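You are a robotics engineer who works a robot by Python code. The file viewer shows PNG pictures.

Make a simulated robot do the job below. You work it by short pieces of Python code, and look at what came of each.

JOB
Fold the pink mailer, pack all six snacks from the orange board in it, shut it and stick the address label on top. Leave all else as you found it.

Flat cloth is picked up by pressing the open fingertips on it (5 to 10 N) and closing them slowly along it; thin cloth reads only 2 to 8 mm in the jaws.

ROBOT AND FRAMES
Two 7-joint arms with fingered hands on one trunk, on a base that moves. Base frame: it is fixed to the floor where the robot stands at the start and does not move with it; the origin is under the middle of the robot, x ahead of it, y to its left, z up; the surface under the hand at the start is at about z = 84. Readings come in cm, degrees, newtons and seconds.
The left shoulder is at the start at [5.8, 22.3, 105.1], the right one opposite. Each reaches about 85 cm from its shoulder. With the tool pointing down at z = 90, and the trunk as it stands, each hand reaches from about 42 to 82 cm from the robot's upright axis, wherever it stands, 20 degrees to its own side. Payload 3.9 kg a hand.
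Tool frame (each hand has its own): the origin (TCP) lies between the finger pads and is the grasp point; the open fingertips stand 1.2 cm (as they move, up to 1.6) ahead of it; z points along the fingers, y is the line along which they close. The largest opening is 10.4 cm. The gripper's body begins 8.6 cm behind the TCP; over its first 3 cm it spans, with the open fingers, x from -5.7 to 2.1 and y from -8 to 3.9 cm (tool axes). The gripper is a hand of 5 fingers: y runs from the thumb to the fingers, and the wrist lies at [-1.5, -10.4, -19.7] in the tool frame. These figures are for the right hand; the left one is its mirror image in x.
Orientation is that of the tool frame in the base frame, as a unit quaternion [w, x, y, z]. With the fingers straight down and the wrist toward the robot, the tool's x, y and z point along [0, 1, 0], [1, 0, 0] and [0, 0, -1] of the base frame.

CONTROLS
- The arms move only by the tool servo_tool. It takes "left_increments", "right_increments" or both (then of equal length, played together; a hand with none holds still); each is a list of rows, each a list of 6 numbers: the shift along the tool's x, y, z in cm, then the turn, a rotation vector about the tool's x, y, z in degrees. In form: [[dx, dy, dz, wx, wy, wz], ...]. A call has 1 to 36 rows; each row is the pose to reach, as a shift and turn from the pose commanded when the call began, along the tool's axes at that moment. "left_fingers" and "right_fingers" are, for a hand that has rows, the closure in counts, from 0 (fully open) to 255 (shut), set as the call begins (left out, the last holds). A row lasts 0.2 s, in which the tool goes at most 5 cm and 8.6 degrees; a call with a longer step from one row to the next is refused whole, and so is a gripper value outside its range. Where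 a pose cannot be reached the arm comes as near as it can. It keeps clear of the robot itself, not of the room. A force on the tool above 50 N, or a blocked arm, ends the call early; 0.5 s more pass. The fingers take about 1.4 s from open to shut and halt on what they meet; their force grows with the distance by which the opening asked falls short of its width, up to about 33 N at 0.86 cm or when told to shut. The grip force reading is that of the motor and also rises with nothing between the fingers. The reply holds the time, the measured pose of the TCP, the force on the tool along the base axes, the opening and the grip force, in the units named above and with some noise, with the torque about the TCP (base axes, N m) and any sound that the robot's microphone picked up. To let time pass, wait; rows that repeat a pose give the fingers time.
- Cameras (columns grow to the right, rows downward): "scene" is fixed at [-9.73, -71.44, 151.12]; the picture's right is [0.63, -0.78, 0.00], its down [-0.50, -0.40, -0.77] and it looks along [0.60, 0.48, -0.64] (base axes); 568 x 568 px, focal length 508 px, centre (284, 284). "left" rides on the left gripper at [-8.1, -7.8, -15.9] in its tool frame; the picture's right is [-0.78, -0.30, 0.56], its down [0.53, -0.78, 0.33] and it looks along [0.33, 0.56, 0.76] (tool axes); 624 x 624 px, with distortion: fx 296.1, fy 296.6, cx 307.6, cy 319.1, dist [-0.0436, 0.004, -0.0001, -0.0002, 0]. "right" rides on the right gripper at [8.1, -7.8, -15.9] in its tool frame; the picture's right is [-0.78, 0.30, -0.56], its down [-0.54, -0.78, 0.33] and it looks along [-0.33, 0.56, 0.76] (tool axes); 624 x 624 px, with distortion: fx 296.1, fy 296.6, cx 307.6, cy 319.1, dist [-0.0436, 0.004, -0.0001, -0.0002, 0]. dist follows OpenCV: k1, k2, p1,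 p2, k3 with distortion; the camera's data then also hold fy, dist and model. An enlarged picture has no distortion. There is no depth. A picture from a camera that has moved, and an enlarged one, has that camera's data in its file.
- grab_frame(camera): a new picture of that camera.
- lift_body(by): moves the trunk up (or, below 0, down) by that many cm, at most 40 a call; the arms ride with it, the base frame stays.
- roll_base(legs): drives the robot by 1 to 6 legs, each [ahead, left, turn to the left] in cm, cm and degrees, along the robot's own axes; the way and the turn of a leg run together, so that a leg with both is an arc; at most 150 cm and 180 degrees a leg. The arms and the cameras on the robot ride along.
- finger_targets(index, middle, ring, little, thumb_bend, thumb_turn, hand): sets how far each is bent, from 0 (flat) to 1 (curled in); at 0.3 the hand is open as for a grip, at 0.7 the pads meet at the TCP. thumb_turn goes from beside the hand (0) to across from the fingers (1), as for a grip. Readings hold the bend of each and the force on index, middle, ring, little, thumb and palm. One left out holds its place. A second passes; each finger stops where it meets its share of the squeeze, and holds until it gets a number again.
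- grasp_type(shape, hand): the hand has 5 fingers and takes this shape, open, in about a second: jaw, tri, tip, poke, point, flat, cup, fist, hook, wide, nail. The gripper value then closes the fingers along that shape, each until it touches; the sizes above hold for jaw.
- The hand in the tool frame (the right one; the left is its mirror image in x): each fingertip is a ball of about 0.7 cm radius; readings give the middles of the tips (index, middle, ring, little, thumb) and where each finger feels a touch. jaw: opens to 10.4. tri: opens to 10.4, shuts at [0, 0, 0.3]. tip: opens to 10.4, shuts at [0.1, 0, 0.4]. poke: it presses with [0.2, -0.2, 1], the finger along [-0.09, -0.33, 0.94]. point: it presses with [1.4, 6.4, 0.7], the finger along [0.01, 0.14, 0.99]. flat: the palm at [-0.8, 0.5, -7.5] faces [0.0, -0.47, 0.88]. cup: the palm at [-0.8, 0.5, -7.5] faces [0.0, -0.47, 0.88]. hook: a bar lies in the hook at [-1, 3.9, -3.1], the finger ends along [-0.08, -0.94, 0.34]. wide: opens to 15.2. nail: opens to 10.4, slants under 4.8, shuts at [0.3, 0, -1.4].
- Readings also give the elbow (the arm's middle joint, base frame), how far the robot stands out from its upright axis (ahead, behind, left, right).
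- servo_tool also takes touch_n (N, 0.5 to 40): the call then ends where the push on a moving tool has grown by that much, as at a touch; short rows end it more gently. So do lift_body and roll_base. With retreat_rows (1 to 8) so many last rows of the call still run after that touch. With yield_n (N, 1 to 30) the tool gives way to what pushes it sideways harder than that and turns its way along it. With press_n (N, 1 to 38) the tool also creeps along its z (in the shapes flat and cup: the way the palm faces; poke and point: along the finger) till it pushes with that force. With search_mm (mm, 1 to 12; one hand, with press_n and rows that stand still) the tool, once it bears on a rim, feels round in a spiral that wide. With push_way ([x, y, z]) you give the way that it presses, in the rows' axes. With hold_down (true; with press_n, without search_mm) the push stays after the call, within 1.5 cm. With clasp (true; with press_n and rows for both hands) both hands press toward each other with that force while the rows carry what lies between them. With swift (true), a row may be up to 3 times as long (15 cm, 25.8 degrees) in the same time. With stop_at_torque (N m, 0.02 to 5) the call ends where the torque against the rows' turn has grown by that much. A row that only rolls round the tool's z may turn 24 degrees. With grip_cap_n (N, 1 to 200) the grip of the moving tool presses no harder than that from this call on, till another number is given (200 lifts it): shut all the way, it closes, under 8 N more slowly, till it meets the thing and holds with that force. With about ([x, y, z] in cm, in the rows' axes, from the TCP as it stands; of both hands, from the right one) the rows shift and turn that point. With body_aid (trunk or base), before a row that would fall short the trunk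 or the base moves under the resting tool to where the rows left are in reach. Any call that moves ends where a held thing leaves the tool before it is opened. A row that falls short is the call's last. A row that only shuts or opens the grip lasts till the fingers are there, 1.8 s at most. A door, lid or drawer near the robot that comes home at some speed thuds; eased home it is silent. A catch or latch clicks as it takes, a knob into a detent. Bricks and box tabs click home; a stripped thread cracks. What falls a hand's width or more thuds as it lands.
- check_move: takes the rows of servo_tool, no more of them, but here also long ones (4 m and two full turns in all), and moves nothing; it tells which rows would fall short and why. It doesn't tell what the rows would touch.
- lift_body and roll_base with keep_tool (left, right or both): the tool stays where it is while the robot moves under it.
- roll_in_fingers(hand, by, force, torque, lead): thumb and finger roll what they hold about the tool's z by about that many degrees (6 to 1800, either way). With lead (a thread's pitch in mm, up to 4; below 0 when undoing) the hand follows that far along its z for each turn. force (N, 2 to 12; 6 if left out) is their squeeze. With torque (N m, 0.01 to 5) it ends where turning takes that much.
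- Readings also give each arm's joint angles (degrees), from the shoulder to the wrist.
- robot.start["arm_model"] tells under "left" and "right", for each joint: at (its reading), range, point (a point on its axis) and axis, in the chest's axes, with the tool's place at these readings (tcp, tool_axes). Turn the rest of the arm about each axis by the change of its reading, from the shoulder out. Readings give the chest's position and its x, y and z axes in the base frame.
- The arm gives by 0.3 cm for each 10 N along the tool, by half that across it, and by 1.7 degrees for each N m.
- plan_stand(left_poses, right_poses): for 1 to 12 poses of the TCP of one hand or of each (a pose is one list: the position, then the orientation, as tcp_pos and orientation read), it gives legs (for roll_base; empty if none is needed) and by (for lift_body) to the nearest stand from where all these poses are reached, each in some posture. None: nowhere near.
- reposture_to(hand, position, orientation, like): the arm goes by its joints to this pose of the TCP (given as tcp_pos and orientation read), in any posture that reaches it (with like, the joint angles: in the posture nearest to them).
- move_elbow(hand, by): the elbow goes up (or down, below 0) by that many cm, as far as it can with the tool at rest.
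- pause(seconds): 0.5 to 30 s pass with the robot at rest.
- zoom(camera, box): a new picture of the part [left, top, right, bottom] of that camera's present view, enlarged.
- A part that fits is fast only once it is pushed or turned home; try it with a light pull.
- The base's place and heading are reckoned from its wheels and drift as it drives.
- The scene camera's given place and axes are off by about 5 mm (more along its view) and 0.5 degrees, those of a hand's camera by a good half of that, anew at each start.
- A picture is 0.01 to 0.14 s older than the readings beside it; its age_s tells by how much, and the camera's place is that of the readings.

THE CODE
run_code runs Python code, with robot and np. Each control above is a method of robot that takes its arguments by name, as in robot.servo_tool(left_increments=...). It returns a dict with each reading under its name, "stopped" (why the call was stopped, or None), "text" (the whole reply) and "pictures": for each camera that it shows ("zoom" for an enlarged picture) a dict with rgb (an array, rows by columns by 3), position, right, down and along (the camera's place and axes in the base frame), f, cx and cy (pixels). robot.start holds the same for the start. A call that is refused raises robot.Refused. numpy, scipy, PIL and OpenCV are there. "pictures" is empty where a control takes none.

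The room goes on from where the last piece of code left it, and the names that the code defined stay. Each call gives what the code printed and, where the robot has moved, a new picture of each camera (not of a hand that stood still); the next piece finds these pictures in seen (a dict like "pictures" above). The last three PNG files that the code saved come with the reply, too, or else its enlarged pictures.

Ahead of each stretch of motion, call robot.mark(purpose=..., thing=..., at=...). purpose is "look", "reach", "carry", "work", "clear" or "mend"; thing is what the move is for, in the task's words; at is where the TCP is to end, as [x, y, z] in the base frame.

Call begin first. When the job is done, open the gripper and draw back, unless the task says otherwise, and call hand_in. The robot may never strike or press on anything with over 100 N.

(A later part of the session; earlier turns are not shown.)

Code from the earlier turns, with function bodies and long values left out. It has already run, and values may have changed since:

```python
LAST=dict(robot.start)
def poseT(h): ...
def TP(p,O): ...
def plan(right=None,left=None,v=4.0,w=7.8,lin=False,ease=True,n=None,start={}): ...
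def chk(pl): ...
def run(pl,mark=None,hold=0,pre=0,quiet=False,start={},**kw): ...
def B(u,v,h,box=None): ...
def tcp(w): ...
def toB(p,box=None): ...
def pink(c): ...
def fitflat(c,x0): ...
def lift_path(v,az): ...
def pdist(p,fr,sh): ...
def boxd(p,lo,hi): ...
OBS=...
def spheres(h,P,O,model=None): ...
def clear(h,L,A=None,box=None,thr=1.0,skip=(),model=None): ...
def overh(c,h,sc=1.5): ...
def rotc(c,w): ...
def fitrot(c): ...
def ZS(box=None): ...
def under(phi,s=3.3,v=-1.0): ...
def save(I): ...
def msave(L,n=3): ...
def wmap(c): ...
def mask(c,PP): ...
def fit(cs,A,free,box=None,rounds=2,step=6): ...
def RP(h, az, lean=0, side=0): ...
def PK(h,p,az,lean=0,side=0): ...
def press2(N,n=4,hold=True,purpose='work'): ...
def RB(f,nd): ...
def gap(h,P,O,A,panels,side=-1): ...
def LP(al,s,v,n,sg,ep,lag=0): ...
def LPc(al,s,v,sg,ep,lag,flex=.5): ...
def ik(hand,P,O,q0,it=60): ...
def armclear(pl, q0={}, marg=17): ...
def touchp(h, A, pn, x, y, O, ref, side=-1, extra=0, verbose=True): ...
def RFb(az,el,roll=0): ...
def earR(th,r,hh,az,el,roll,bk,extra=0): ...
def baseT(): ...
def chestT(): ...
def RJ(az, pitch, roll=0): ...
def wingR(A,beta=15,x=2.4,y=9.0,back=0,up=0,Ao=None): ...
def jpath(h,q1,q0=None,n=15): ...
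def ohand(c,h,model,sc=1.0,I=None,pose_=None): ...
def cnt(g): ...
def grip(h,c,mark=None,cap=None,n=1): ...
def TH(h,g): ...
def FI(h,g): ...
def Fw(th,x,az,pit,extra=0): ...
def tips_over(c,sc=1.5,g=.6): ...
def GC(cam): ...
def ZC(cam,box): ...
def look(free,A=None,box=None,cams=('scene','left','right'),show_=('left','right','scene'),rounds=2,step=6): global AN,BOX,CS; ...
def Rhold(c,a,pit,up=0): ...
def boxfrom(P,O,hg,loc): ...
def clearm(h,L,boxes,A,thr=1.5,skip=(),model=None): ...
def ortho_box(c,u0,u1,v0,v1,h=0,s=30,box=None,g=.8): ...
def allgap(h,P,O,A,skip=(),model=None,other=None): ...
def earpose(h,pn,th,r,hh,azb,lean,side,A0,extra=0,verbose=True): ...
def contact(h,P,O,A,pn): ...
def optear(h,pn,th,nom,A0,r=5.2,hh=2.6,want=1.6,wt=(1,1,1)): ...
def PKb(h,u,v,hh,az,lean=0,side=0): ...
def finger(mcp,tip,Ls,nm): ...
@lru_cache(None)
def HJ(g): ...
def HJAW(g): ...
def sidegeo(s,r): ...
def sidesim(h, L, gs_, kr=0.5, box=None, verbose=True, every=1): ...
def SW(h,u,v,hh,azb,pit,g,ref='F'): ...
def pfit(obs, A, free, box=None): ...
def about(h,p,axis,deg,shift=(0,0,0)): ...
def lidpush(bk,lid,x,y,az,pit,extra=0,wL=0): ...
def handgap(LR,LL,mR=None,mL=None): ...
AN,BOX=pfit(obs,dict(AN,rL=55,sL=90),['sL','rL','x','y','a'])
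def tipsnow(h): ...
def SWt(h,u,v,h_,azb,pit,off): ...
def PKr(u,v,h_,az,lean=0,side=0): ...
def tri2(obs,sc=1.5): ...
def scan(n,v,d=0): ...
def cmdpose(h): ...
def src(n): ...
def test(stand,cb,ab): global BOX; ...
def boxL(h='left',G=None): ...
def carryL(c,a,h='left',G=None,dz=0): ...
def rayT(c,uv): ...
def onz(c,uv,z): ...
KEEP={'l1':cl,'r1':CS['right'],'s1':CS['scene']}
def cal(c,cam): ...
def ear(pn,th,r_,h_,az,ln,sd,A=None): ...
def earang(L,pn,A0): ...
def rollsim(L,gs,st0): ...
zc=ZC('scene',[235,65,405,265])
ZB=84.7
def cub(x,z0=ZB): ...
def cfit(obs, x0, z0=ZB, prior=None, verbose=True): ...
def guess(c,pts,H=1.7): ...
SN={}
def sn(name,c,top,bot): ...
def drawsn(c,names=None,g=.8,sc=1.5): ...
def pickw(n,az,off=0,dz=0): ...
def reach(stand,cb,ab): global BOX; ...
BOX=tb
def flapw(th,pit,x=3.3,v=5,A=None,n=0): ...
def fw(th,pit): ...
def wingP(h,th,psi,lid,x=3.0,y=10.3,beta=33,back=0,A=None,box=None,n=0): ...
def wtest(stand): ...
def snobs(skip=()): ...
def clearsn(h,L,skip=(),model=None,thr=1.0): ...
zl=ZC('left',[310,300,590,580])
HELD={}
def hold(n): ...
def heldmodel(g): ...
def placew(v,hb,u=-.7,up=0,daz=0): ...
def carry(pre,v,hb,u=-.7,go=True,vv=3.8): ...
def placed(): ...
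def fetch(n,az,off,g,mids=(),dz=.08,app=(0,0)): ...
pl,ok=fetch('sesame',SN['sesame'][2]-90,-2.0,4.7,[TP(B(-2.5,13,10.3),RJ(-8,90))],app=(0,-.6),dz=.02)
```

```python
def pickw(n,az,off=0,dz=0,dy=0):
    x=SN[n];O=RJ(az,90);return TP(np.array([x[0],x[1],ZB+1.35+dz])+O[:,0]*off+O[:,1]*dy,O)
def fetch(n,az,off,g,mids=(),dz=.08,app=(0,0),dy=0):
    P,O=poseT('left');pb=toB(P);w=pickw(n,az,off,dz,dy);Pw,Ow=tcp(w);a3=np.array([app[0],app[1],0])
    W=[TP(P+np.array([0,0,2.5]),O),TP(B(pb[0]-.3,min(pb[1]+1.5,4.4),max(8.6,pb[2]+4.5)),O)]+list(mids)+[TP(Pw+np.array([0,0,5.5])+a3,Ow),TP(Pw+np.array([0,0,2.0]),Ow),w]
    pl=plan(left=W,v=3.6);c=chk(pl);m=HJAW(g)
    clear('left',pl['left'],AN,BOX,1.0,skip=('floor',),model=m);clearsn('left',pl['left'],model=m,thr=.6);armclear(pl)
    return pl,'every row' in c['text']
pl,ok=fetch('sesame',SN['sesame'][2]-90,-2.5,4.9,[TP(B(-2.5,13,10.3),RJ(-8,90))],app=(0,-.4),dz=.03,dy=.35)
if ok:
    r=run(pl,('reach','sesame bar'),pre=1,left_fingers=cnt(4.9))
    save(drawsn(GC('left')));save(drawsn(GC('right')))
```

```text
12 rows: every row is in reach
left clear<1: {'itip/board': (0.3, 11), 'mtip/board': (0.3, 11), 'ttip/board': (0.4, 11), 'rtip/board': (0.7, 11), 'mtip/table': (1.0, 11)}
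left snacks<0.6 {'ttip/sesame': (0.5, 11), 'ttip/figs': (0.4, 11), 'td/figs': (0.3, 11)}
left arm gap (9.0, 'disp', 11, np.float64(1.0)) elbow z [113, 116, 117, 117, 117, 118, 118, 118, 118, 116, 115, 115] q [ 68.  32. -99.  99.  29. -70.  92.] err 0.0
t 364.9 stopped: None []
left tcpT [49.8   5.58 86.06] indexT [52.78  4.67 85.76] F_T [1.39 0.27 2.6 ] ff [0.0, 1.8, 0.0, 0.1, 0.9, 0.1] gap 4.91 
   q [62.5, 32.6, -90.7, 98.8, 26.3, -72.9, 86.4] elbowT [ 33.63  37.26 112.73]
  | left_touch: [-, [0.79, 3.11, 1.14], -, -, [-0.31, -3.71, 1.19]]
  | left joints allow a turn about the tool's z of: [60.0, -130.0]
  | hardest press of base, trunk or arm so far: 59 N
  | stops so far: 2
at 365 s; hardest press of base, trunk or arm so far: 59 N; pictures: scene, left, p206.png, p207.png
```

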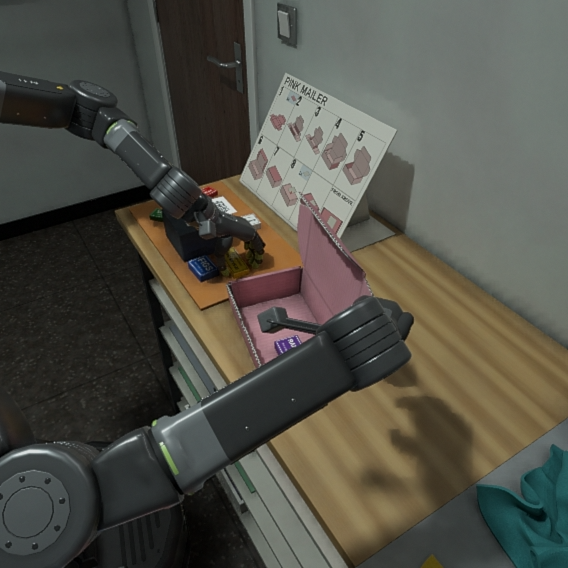

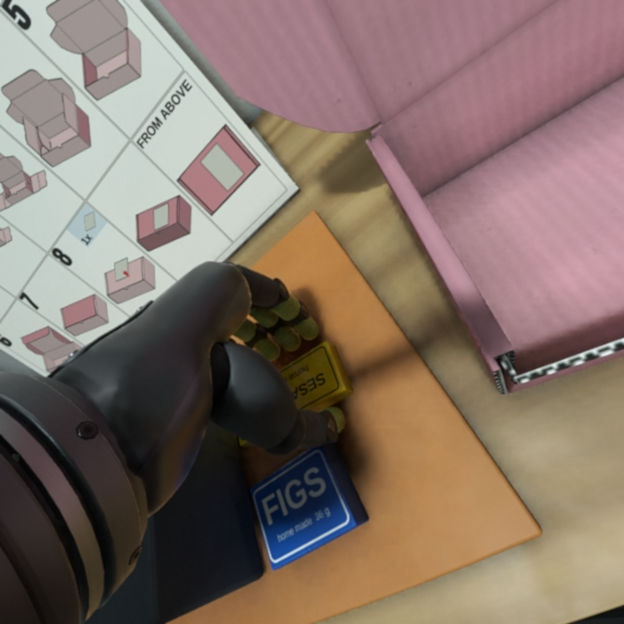

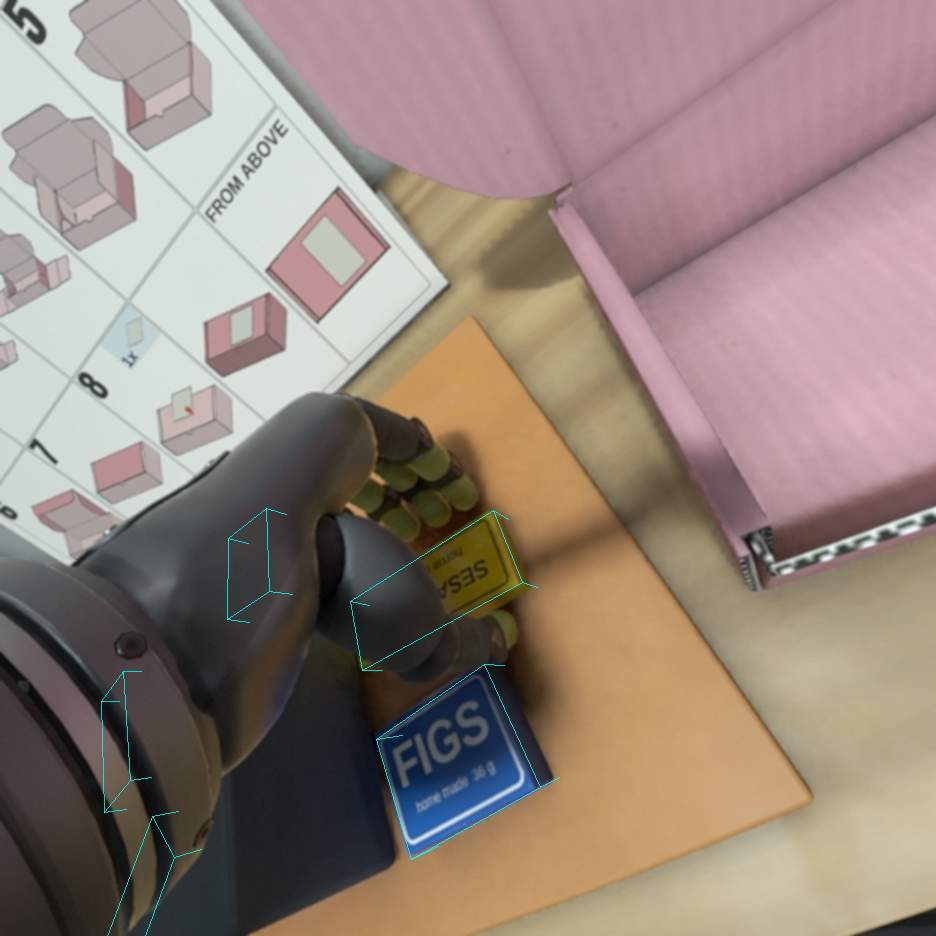

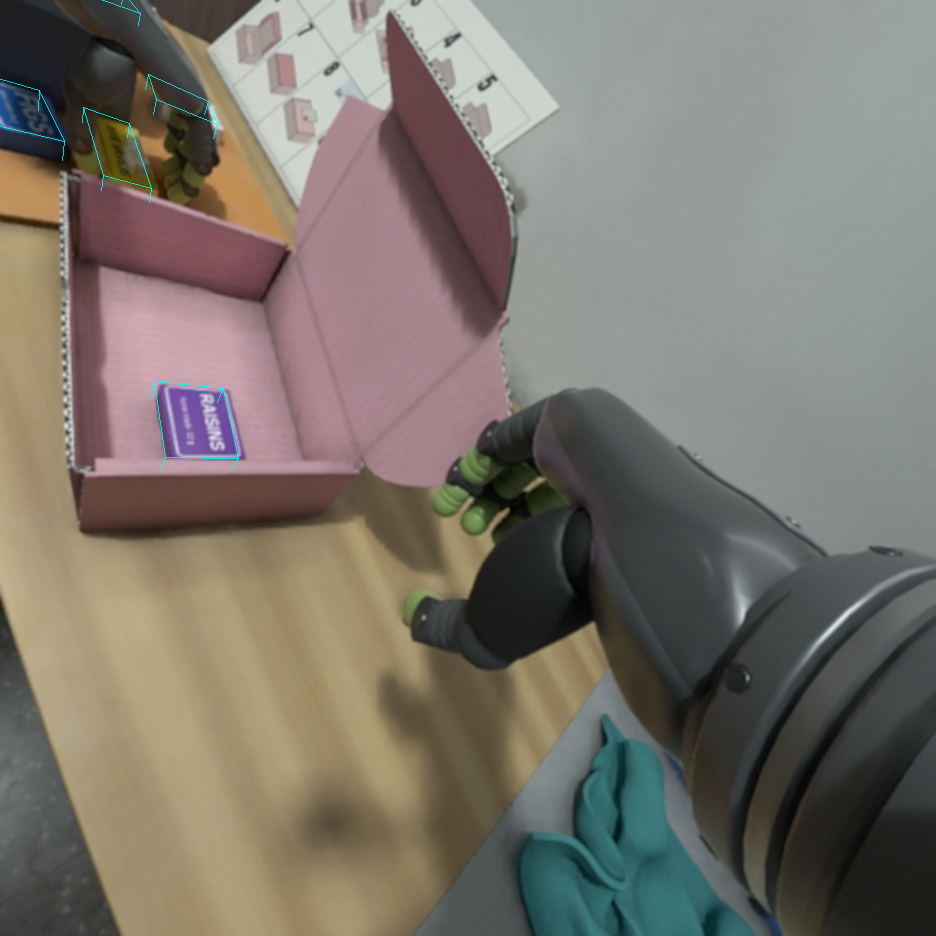

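```python
r=grip('left',255,('reach','sesame bar'),cap=10)
_h=hold
def hold(n):
    _h(n);HELD['dz']-=.15
hold('sesame');P,O=poseT('left')
pl,ok=carry([TP(P+np.array([0,-.1,2.5]),O),TP(P+np.array([-.4,-2.5,7.6]),RJ(-8,90))],4.5,.14)
if ok:
    r=run(pl,('carry','sesame bar'));print(toB(poseT('left')[0]).round(2))
```

```text
t 365.6 stopped: None []
left tcpT [49.71  5.66 86.15] indexT [51.82  4.83 85.72] F_T [-1.27  0.3   4.3 ] ff [0.0, 0.8, 0.0, 0.0, 3.8, 0.1] gap 3.62 
   q [62.5, 32.6, -90.7, 98.8, 26.5, -72.9, 86.3] elbowT [ 33.63  37.26 112.73]
  | left_mean force: [-0.15, -0.08, 3.95]
  | left_touch: [-, [0.74, 2.41, 1.19], -, -, [-0.25, -3.39, 1.14]]
  | right_mean force: [0.19, 0.24, 0.01]
  | left joints allow a turn about the tool's z of: [60.0, -130.0]
  | hardest press of base, trunk or arm so far: 59 N
  | stops so far: 2
grip 0.0 [[-0.63, 2.18, 0.43], [1.11, 2.59, 0.37], [2.74, 2.24, 0.06], [4.26, 2.38, -1.18], [0.07, -3.04, 0.35]] [0.05, 0.1, -0.01]
held sesame [ 2.42 -0.49  0.78] dz 1.45
10 rows: every row is in reach
left clear<1: {'snack/table': (0.1, 8), 'itip/table': (0.6, 8), 'mtip/table': (0.6, 8), 'ttip/table': (0.7, 8), 'rtip/table': (1.0, 8)}
left snacks<0.6 {}
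hand-hand gap (13.3, 'cam', 'cam', 6)
t 368.2 stopped: None []
left tcpT [ 48.45 -13.49  85.55] indexT [ 50.27 -14.48  85.03] F_T [0.69 0.45 0.7 ] ff [6.1, 3.0, 1.9, 0.0, 11.0, 0.0] gap 2.64 
   q [64.2, 1.7, -91.5, 70.4, 28.9, -71.2, 81.8] elbowT [ 33.86  19.76 111.75]
  | left_touch: [[-0.73, 1.54, 0.49], [1.15, 1.49, 0.46], [2.83, 1.46, 0.02], -, [-0.03, -2.04, 0.4]]
  | left joints allow a turn about the tool's z of: [60.0, -50.0]
  | hardest press of base, trunk or arm so far: 59 N
  | stops so far: 2
[-0.06  1.96  1.4 ]
at 368 s; hardest press of base, trunk or arm so far: 59 N; pictures: scene, left
```

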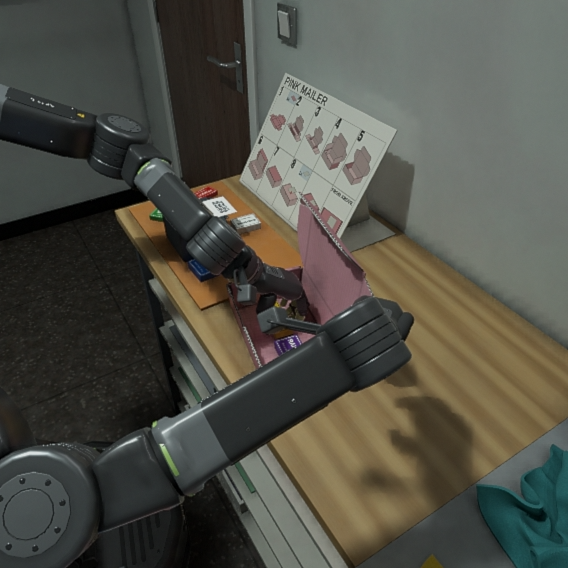

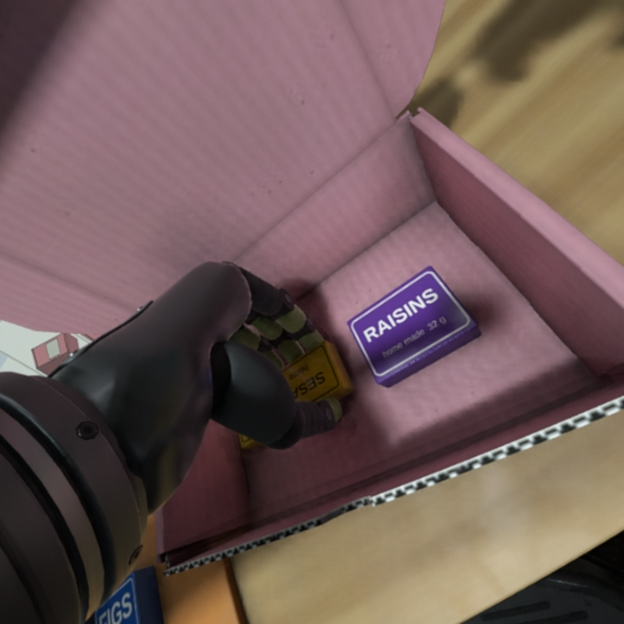

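```python
HELD['o'][1]=-.25;placed();OBS['disp']=([40.7,13.9,84],[51.7,26.0,92.5])
pl,ok=fetch('figs',SN['figs'][2]+90,-1.6,5.4,[TP(B(-4,13,10.3),RJ(-4,90))],app=(0,-.8),dz=.27)
if ok:
    r=run(pl,('reach','figs'),pre=1,left_fingers=cnt(5.4))
    r=grip('left',255,('reach','figs'),cap=10)
    save(drawsn(GC('left')));save(drawsn(GC('right')))
```

```text
placed sesame [-0.32  4.38  0.63]
11 rows: every row is in reach
left clear<1: {'lpip/disp': (0.5, 10), 'lprox/disp': (0.5, 10), 'mtip/board': (0.5, 10), 'ldip/disp': (0.6, 9), 'lmid/disp': (0.6, 9), 'itip/board': (0.6, 10), 'ttip/board': (0.6, 10), 'mpip/Bk': (0.7, 0), 'mpip/lid': (0.7, 0), 'ltip/disp': (0.8, 9), 'lmcp/disp': (0.8, 10), 'rtip/board': (0.9, 10)}
left snacks<0.6 {'itip/figs': (0.5, 10), 'mtip/figs': (0.5, 10)}
left arm gap (10.8, 'disp', 10, np.float64(0.8)) elbow z [112, 114, 115, 115, 115, 115, 114, 114, 113, 112, 111] q [ 59.  35. -92. 112.  22. -86.  99.] err 0.0
t 372.1 stopped: None []
left tcpT [43.23  7.92 86.14] indexT [46.59  7.54 85.76] F_T [-0.66  0.09  0.8 ] ff [0.1, 0.3, 0.1, 0.1, 0.0, 0.0] gap 5.34 
   q [58.9, 35.7, -92.2, 112.0, 21.7, -85.6, 99.4] elbowT [ 32.36  39.08 111.59]
  | left joints allow a turn about the tool's z of: [70.0, -90.0]
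  | hardest press of base, trunk or arm so far: 59 N
  | stops so far: 2
t 373.3 stopped: None []
left tcpT [43.23  7.92 86.17] indexT [45.97  7.38 85.79] F_T [-0.02 -0.85  0.3 ] ff [4.1, 2.4, 1.3, 0.0, 7.9, 0.0] gap 4.14 
   q [59.0, 35.7, -92.2, 112.1, 21.7, -85.6, 99.4] elbowT [ 32.36  39.08 111.59]
  | left_mean force: [0.02, -0.15, 0.18]
  | left_touch: [[-0.57, 2.27, 0.41], [1.05, 2.16, 0.37], [2.79, 2.12, 0.05], -, [-0.11, -2.29, 0.26]]
  | right_mean force: [-0.29, -0.21, 0.11]
  | left joints allow a turn about the tool's z of: [70.0, -90.0]
  | hardest press of base, trunk or arm so far: 59 N
  | stops so far: 2
grip 10.1 [[-0.66, 2.72, 0.38], [1.07, 2.71, 0.45], [2.75, 2.6, 0.1], [4.22, 2.49, -1.16], [-0.01, -2.78, 0.34]] [-0.03, 0.0, -0.02]
at 373 s; hardest press of base, trunk or arm so far: 59 N; pictures: scene, left, p208.png, p209.png
```

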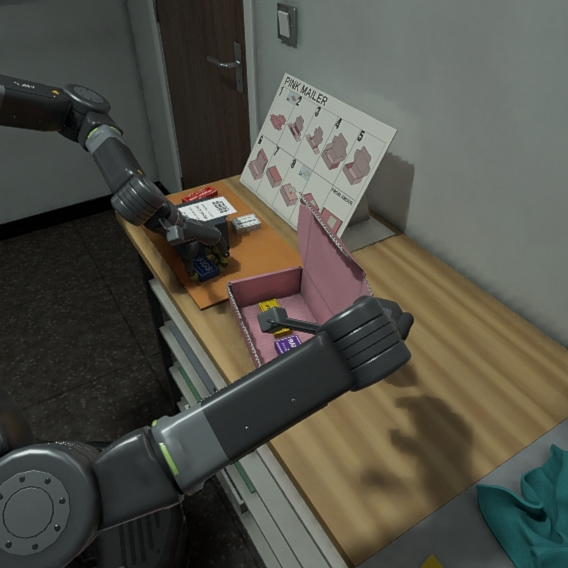

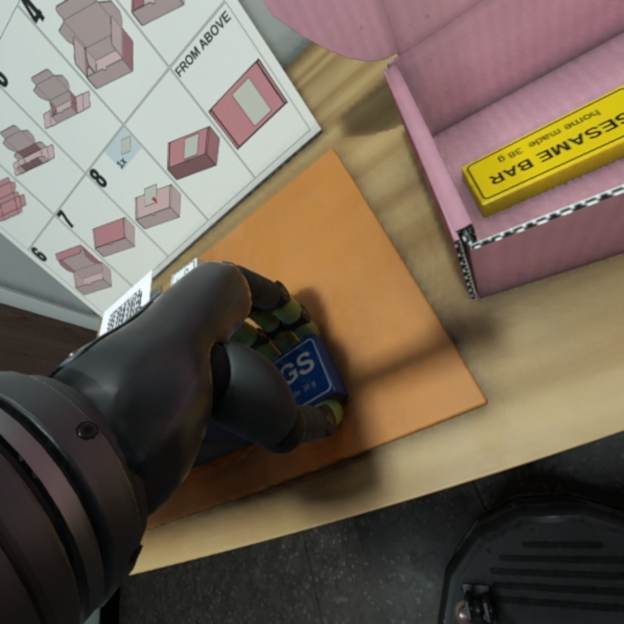

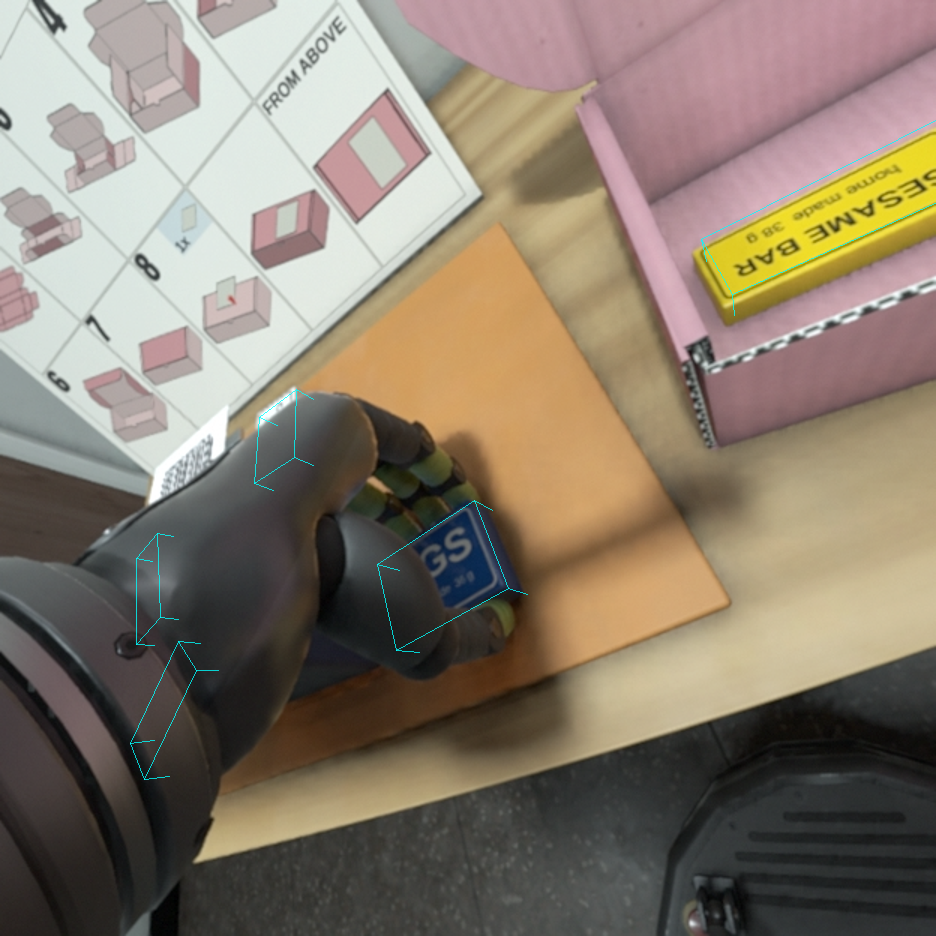

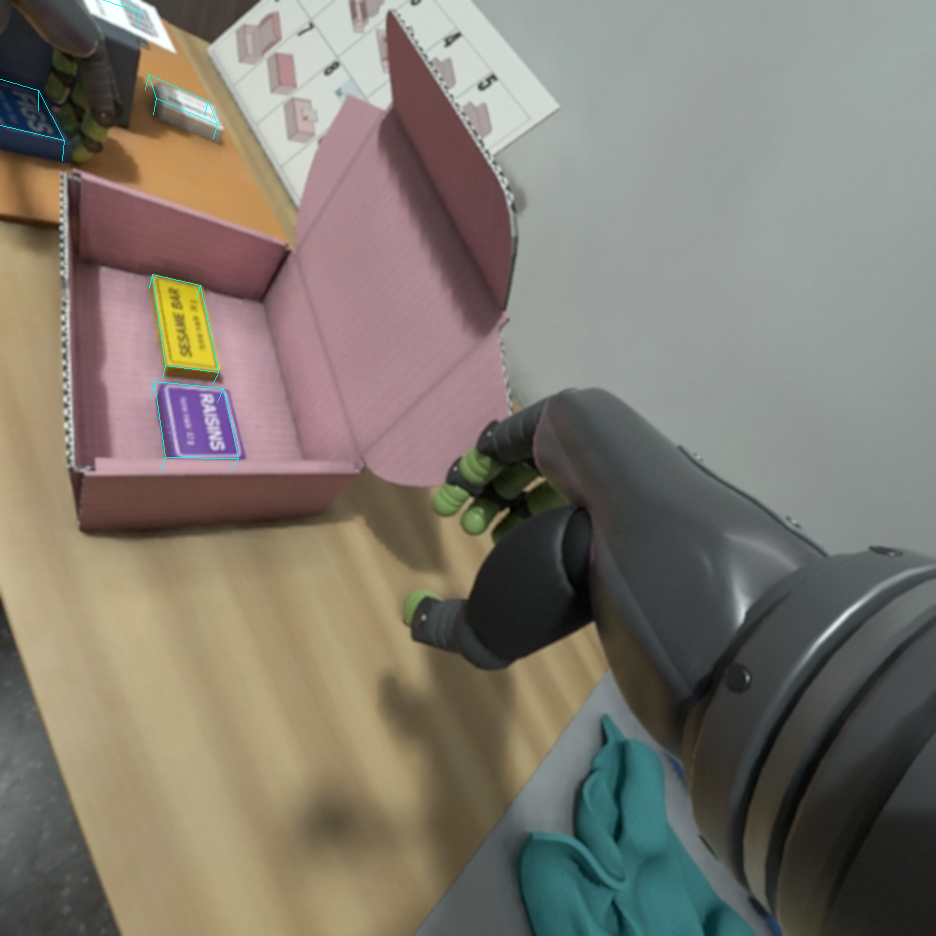

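```python
hold('figs');P,O=poseT('left')
pl,ok=carry([TP(P+np.array([0,-.3,2.5]),O),TP(P+np.array([1,-3.5,7.6]),RJ(-3,90))],-4.6,1.8,u=-.6)
if ok:
    r=run(pl,('carry','figs'));print(toB(poseT('left')[0]).round(2))
```

```text
held figs [ 1.57 -0.04  0.65] dz 1.47
12 rows: every row is in reach
left clear<1: {}
left snacks<0.6 {}
hand-hand gap (6.1, 'cam', 'cam', 9)
t 376.2 stopped: None []
left tcpT [ 46.52 -21.31  87.43] indexT [ 49.05 -22.53  87.07] F_T [ 0.13 -0.38  0.2 ] ff [4.5, 3.4, 1.5, 0.0, 9.5, 0.1] gap 3.91 
   q [65.4, -12.6, -90.8, 55.7, 29.7, -70.9, 80.8] elbowT [ 30.85  11.95 112.92]
  | left_touch: [[-0.59, 2.2, 0.48], [1.14, 2.22, 0.44], [2.67, 2.14, 0.06], -, [-0.04, -2.31, 0.33]]
  | left joints allow a turn about the tool's z of: [90.0, -20.0]
  | hardest press of base, trunk or arm so far: 59 N
  | stops so far: 2
[-0.27 -6.09  3.28]
at 376 s; hardest press of base, trunk or arm so far: 59 N; pictures: scene, left
```

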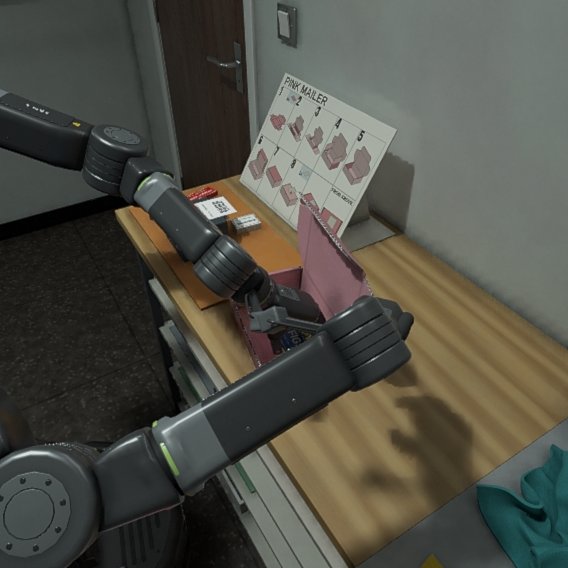

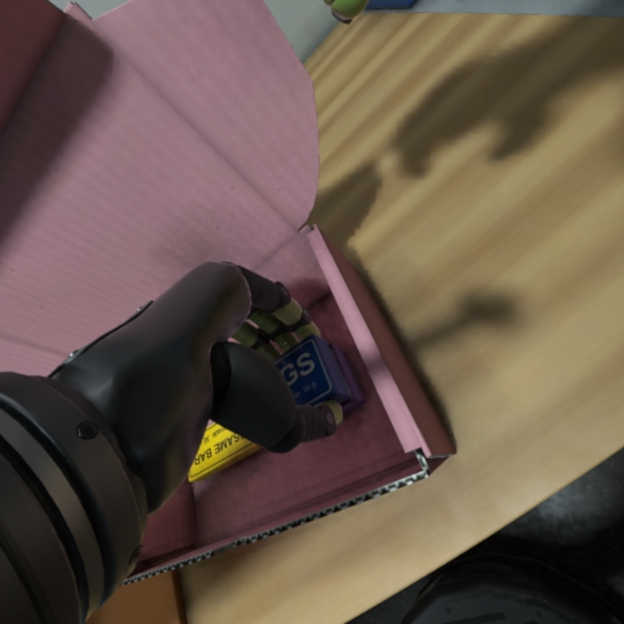

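```python
placed()
pl,ok=fetch('peanut',SN['peanut'][2]-90,-1.0,5.1,[TP(B(-3,11,12),RJ(-24,90)),TP(np.array([50.5,19,97.3]),RJ(-50,90)),TP(np.array([53.5,32.5,96]),RJ(-70,90))],dz=2.7,app=(0,-.3))
print([P.round(0) for P,O in pl['left']])
```

```text
placed figs [-0.31 -4.53  2.62]
21 rows: every row is in reach
left clear<1: {}
left snacks<0.6 {}
left arm gap (11.2, 'sign', 18, np.float64(1.0)) elbow z [116, 118, 119, 119, 120, 121, 121, 122, 122, 123, 124, 124, 125, 125, 125, 124, 124, 123, 122, 121, 121] q [ 72.  65. -98.  66. 135. -54. -85.] err 0.0
[array([ 47., -21.,  90.]), array([ 47., -20.,  93.]), array([ 47., -17.,  94.]), array([ 47., -13.,  95.]), array([ 47., -10.,  96.]), array([47., -6., 96.]), array([48., -3., 96.]), array([48.,  1., 97.]), array([48.,  4., 97.]), array([49.,  8., 97.]), array([49., 11., 97.]), array([50., 15., 97.]), array([50., 18., 97.]), array([51., 22., 97.]), array([52., 25., 97.]), array([53., 29., 97.]), array([53., 32., 96.]), array([54., 35., 95.]), array([54., 37., 92.]), array([54., 37., 90.]), array([54., 37., 89.])]
at 376 s; hardest press of base, trunk or arm so far: 59 N; pictures: scene
```

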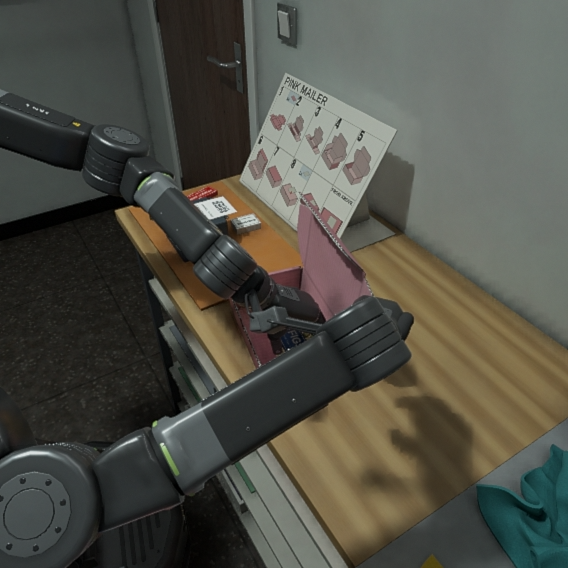

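```python
r=run(pl,('reach','peanut bar'),pre=1,left_fingers=cnt(5.1))
cl=GC('left');KEEP['l5']=cl;save(drawsn(cl));save(drawsn(GC('right')))
```

```text
t 382.5 stopped: None []
left tcpT [53.96 36.98 88.76] indexT [54.11 33.69 88.41] F_T [0.22 0.29 0.2 ] ff [0.1, 0.1, 0.0, 0.0, 0.0, 0.0] gap 5.01 
   q [60.6, 65.4, -79.7, 66.6, 124.7, -58.0, -80.8] elbowT [ 25.16  52.34 119.17]
  | left joints allow a turn about the tool's z of: [100.0, -40.0]
  | hardest press of base, trunk or arm so far: 59 N
  | stops so far: 2
at 383 s; hardest press of base, trunk or arm so far: 59 N; pictures: scene, left, p210.png, p211.png
```

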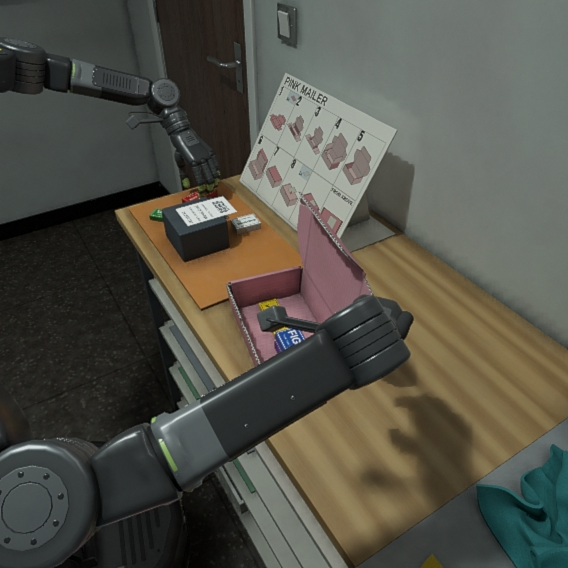

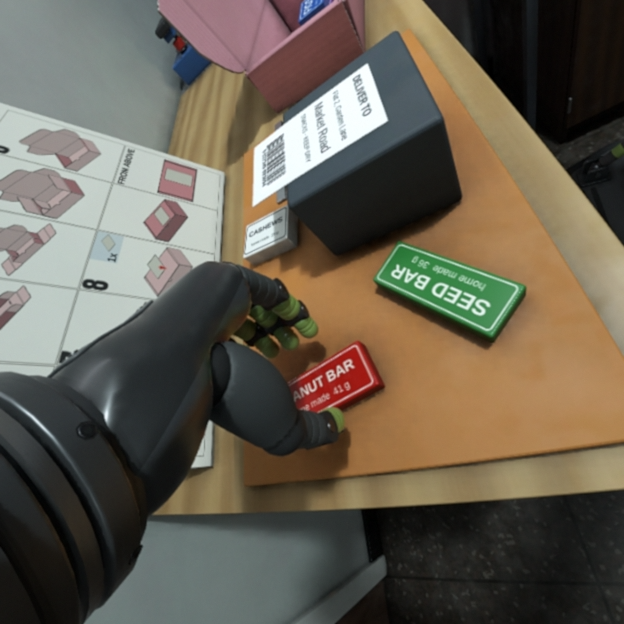

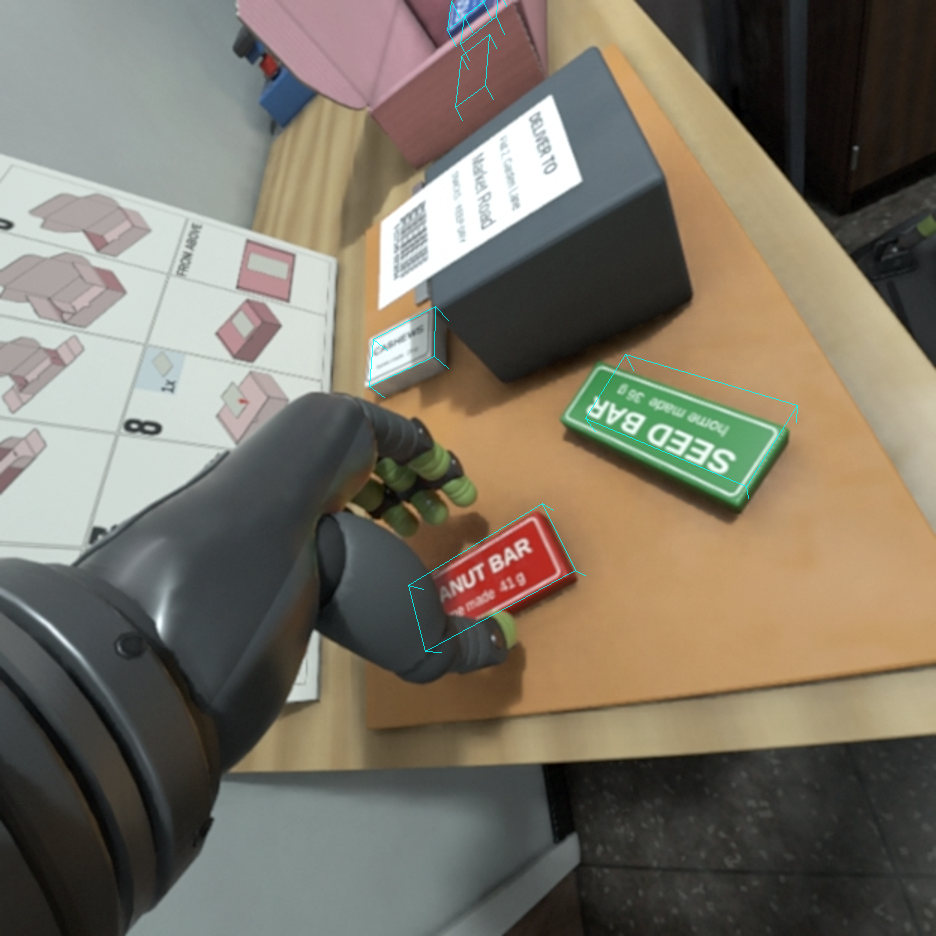

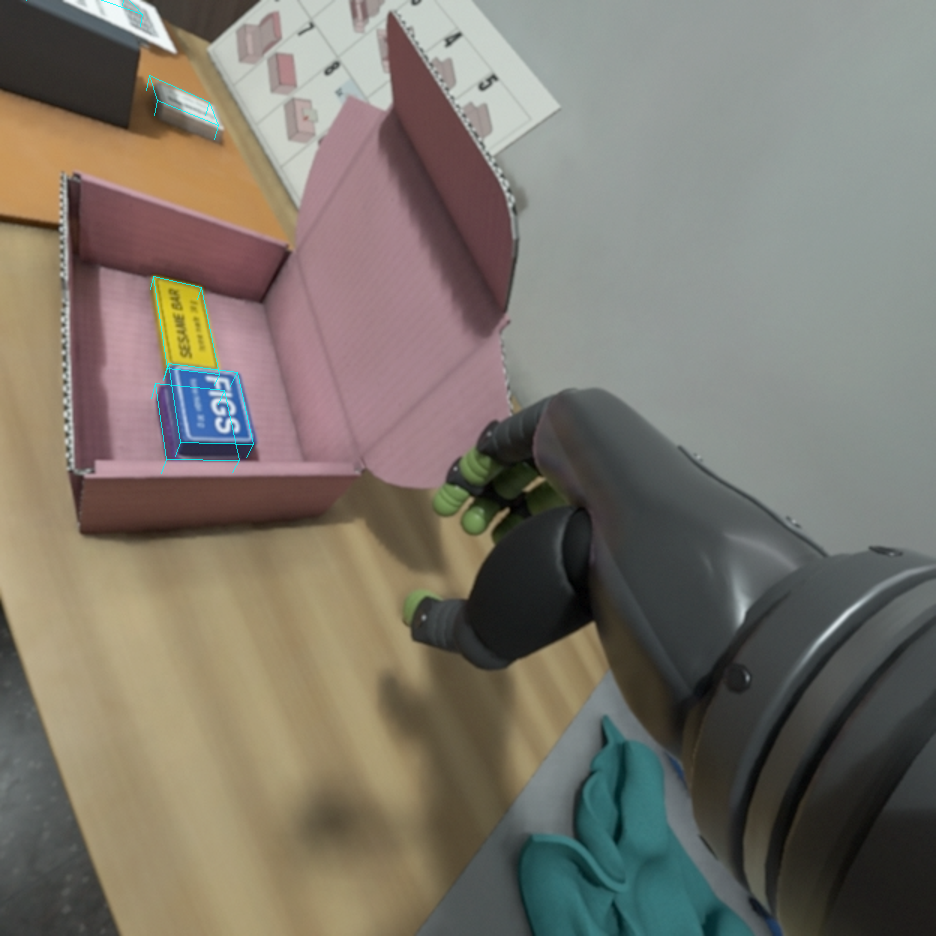

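```python
tp=[(399,242),(526,287),(493,334),(374,279)]
x0=guess(cl,tp,1.45);SN['green']=cfit([(cl,p,'t') for p in tp],x0,prior=[0,0,0,0,0,10]);
print('label',[onz(cl,p,92.5).round(1) for p in[(368,64),(387,121),(253,206),(254,148)]],'disp',[onz(cl,p,84.85).round(1) for p in[(337,255),(461,199)]])
print('cashews',[onz(cl,p,86.4).round(1) for p in[(245,226),(286,207),(290,238),(243,255)]],cub(SN['cashews'][:6])[:4].round(1))
pl=plan(left=[pickw('peanut',SN['peanut'][2]-90,-1.0,.2)],n=2)
r=run(pl,('reach','peanut bar'))
r=grip('left',255,('reach','peanut bar'),cap=10)
hold('peanut');P,O=poseT('left')
pl,ok=carry([TP(P+np.array([0,0,3]),O),TP(np.array([53,33,95.5]),RJ(-70,90)),TP(np.array([50.5,19,97.3]),RJ(-48,90)),TP(B(-2.5,12,12),RJ(-22,90))],4.4,1.5,u=-.5,vv=4.2)
```

```text
[ 45.17  32.82 -49.42   8.75   3.25   1.45] res 0.06
label [array([43.9, 17.4, 92.5]), array([44.3, 24.6, 92.5]), array([55.3, 24. , 92.5]), array([55. , 16.7, 92.5])] disp [array([52.3, 25.7, 84.8]), array([41.8, 26.3, 84.8])]
cashews [array([62. , 16.9, 86.4]), array([56.2, 18.1, 86.4]), array([56.1, 22.5, 86.4]), array([62.4, 21. , 86.4])] [[62.  21.5 86.3]
 [61.5 17.2 86.3]
 [55.7 17.9 86.3]
 [56.2 22.2 86.3]]
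t 383.4 stopped: None []
left tcpT [53.99 37.06 86.18] indexT [54.14 33.76 85.83] F_T [0.25 0.19 0.3 ] ff [0.0, 0.0, 0.0, 0.1, 0.0, 0.0] gap 5.01 
   q [57.7, 63.0, -78.9, 63.0, 125.7, -56.8, -83.9] elbowT [ 25.23  51.68 117.91]
  | left joints allow a turn about the tool's z of: [60.0, -30.0]
  | hardest press of base, trunk or arm so far: 59 N
  | stops so far: 2
t 384.8 stopped: None []
left tcpT [53.95 37.06 86.17] indexT [53.91 34.88 85.77] F_T [-0.55  0.97  1.2 ] ff [6.0, 1.2, 1.9, 0.0, 9.6, 0.0] gap 2.92 
   q [57.7, 63.1, -79.0, 63.1, 125.7, -56.8, -83.9] elbowT [ 25.23  51.68 117.91]
  | left_mean force: [-0.18, -0.14, 0.12]
  | left_touch: [[-0.58, 1.67, 0.35], [1.01, 1.52, 0.39], [2.65, 1.45, 0.1], -, [-0.02, -2.03, 0.25]]
  | right_mean force: [0.0, -0.06, 0.15]
  | left joints allow a turn about the tool's z of: [60.0, -30.0]
  | hardest press of base, trunk or arm so far: 59 N
  | stops so far: 2
grip 9.6 [[-0.54, 2.12, 0.4], [1.12, 2.23, 0.46], [2.8, 1.91, 0.1], [4.24, 1.82, -1.2], [-0.1, -2.54, 0.28]] [0.02, -0.02, -0.03]
held peanut [ 1.06 -0.22  0.82] dz 1.47
17 rows: every row is in reach
left clear<1: {}
left snacks<0.6 {}
hand-hand gap (14.4, 'cam', 'cam', 14)
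at 385 s; hardest press of base, trunk or arm so far: 59 N; pictures: scene, left
```

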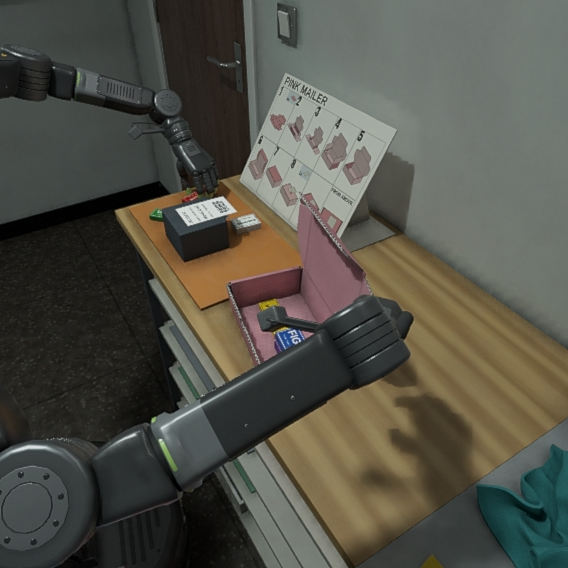

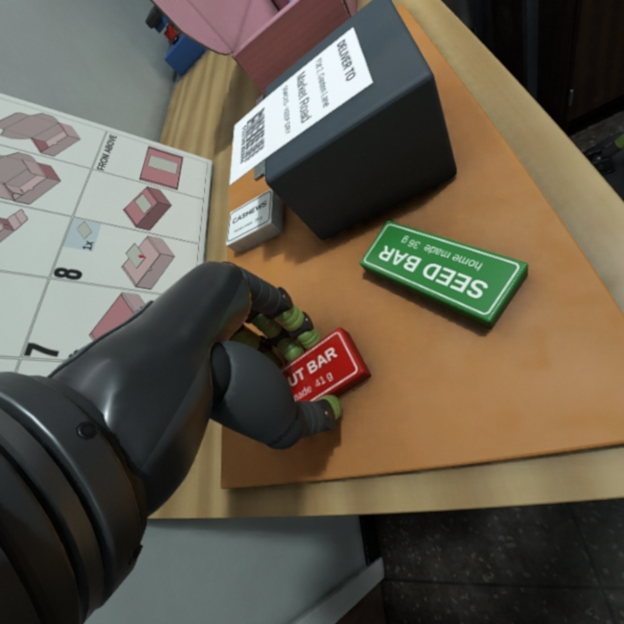

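```python
KEEP['l6']=GC('left')
r=run(pl,('carry','peanut bar'));print(toB(poseT('left')[0]).round(2));placed()
for nm,ob in [('near-right',[(KEEP['l5'],(368,64)),(KEEP['l4'],(447,559)),(KEEP['l3'],(378,502))]),('near-left',[(KEEP['l5'],(387,121)),(KEEP['l3'],(334,611)),(KEEP['zb'],(192,234))]),('far-left',[(KEEP['l5'],(253,206)),(KEEP['l4'],(268,559)),(KEEP['l3'],(238,506)),(KEEP['zb'],(416,173))]),('far-right',[(KEEP['l5'],(254,148)),(KEEP['zb'],(483,245))])]:
    print(nm,tri2(ob,1))
OBS['label']=([43.7,16.4,91.9],[55.4,24.3,92.5]);SN['cashews'][:2]+=[.25,0]
pl,ok=fetch('cashews',SN['cashews'][2]-90,.6,5.5,[TP(B(-2,12,12),RJ(-32,90)),TP(np.array([55,9,97]),RJ(-65,90)),TP(np.array([59.6,17.5,95.5]),RJ(-93,90))],dz=.27,app=(.3,0))
```

```text
t 388.6 stopped: None []
left tcpT [ 48.85 -12.34  86.96] indexT [ 50.8  -13.31  86.54] F_T [0.21 1.24 1.1 ] ff [5.9, 2.3, 2.3, 0.0, 10.5, 0.0] gap 2.88 
   q [66.3, 4.1, -92.3, 73.4, 31.3, -71.4, 82.2] elbowT [ 34.66  20.99 113.01]
  | left_touch: [[-0.61, 1.62, 0.39], [1.1, 1.59, 0.38], [2.63, 1.51, -0.01], -, [0.08, -2.01, 0.29]]
  | left joints allow a turn about the tool's z of: [110.0, -60.0]
  | hardest press of base, trunk or arm so far: 59 N
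  | stops so far: 2
[0.08 3.17 2.81]
placed peanut [-0.15  4.23  1.99]
near-right (array([43.89, 16.47, 92.09]), 0.08)
near-left (array([44.15, 24.07, 92.19]), 0.3)
far-left (array([55.46, 23.5 , 92.2 ]), 0.29)
far-right (array([55.07, 16.19, 92.18]), 0.14)
17 rows: every row is in reach
left clear<1: {'J6/sign': (-0.4, 14), 'mtip/board': (0.5, 16), 'itip/board': (0.6, 16), 'ttip/board': (0.6, 16), 'mpip/lid': (0.7, 0), 'rtip/board': (0.9, 16), 'mmid/Bk': (1.0, 0), 'mmid/lid': (1.0, 0)}
left snacks<0.6 {'itip/cashews': (0.5, 16), 'mtip/cashews': (0.5, 16)}
left arm gap (-0.1, 'sign', 14, np.float64(1.0)) elbow z [113, 115, 116, 117, 118, 119, 120, 121, 121, 121, 120, 119, 119, 118, 116, 115, 115] q [ 66.  33. -79.  39. 118. -70. -91.] err 0.0
at 389 s; hardest press of base, trunk or arm so far: 59 N; pictures: scene, left
```

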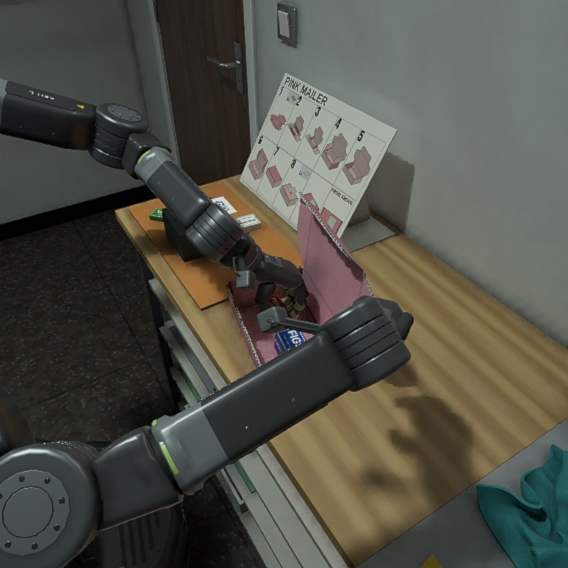

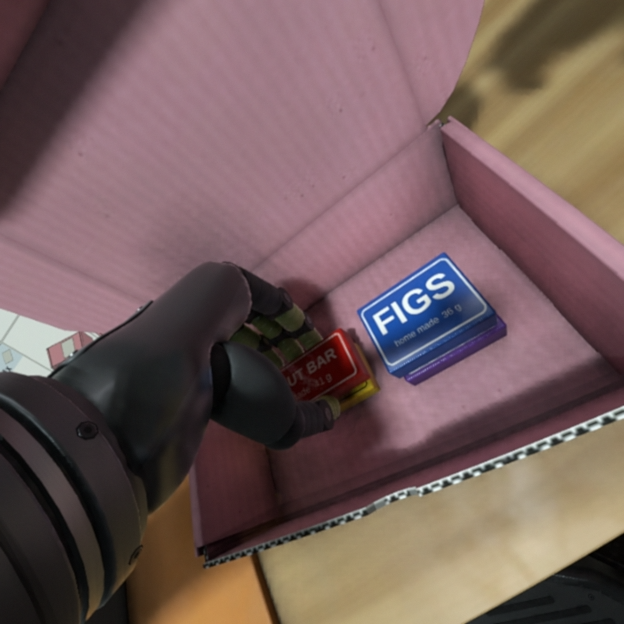

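```python
print('sign top',tri2([(zc,(503,184)),(KEEP['l4'],(85,199))],1),'bottom',onz(zc,(310,552),84.2).round(1),onz(zc,(55,331),84.2).round(1))
OBS['sign']=([67.5,0,84],[88,40,93]);OBS['sign2']=([72,0,84],[88,40,112])
r=run(pl,('reach','cashews'),pre=1,left_fingers=cnt(5.5))
save(drawsn(GC('left')))
print(LAST['left_touch'] if 'left_touch' in r else '')
```

```text
sign top (array([ 82.77,  -0.85, 110.27]), 0.06) bottom [68.3 -0.4 84.2] [67.9 41.  84.2]
t 393.7 stopped: None []
left tcpT [59.66 19.75 86.47] indexT [58.72 16.45 86.05] F_T [0.06 0.13 0.5 ] ff [0.1, 0.0, 0.0, 0.0, 0.1, 0.1] gap 5.44 
   q [65.9, 34.3, -77.5, 41.3, 116.5, -69.4, -89.6] elbowT [ 34.22  38.12 114.96]
  | left joints allow a turn about the tool's z of: [10.0, -40.0]
  | hardest press of base, trunk or arm so far: 59 N
  | stops so far: 2
at 394 s; hardest press of base, trunk or arm so far: 59 N; pictures: scene, left, p212.png
```

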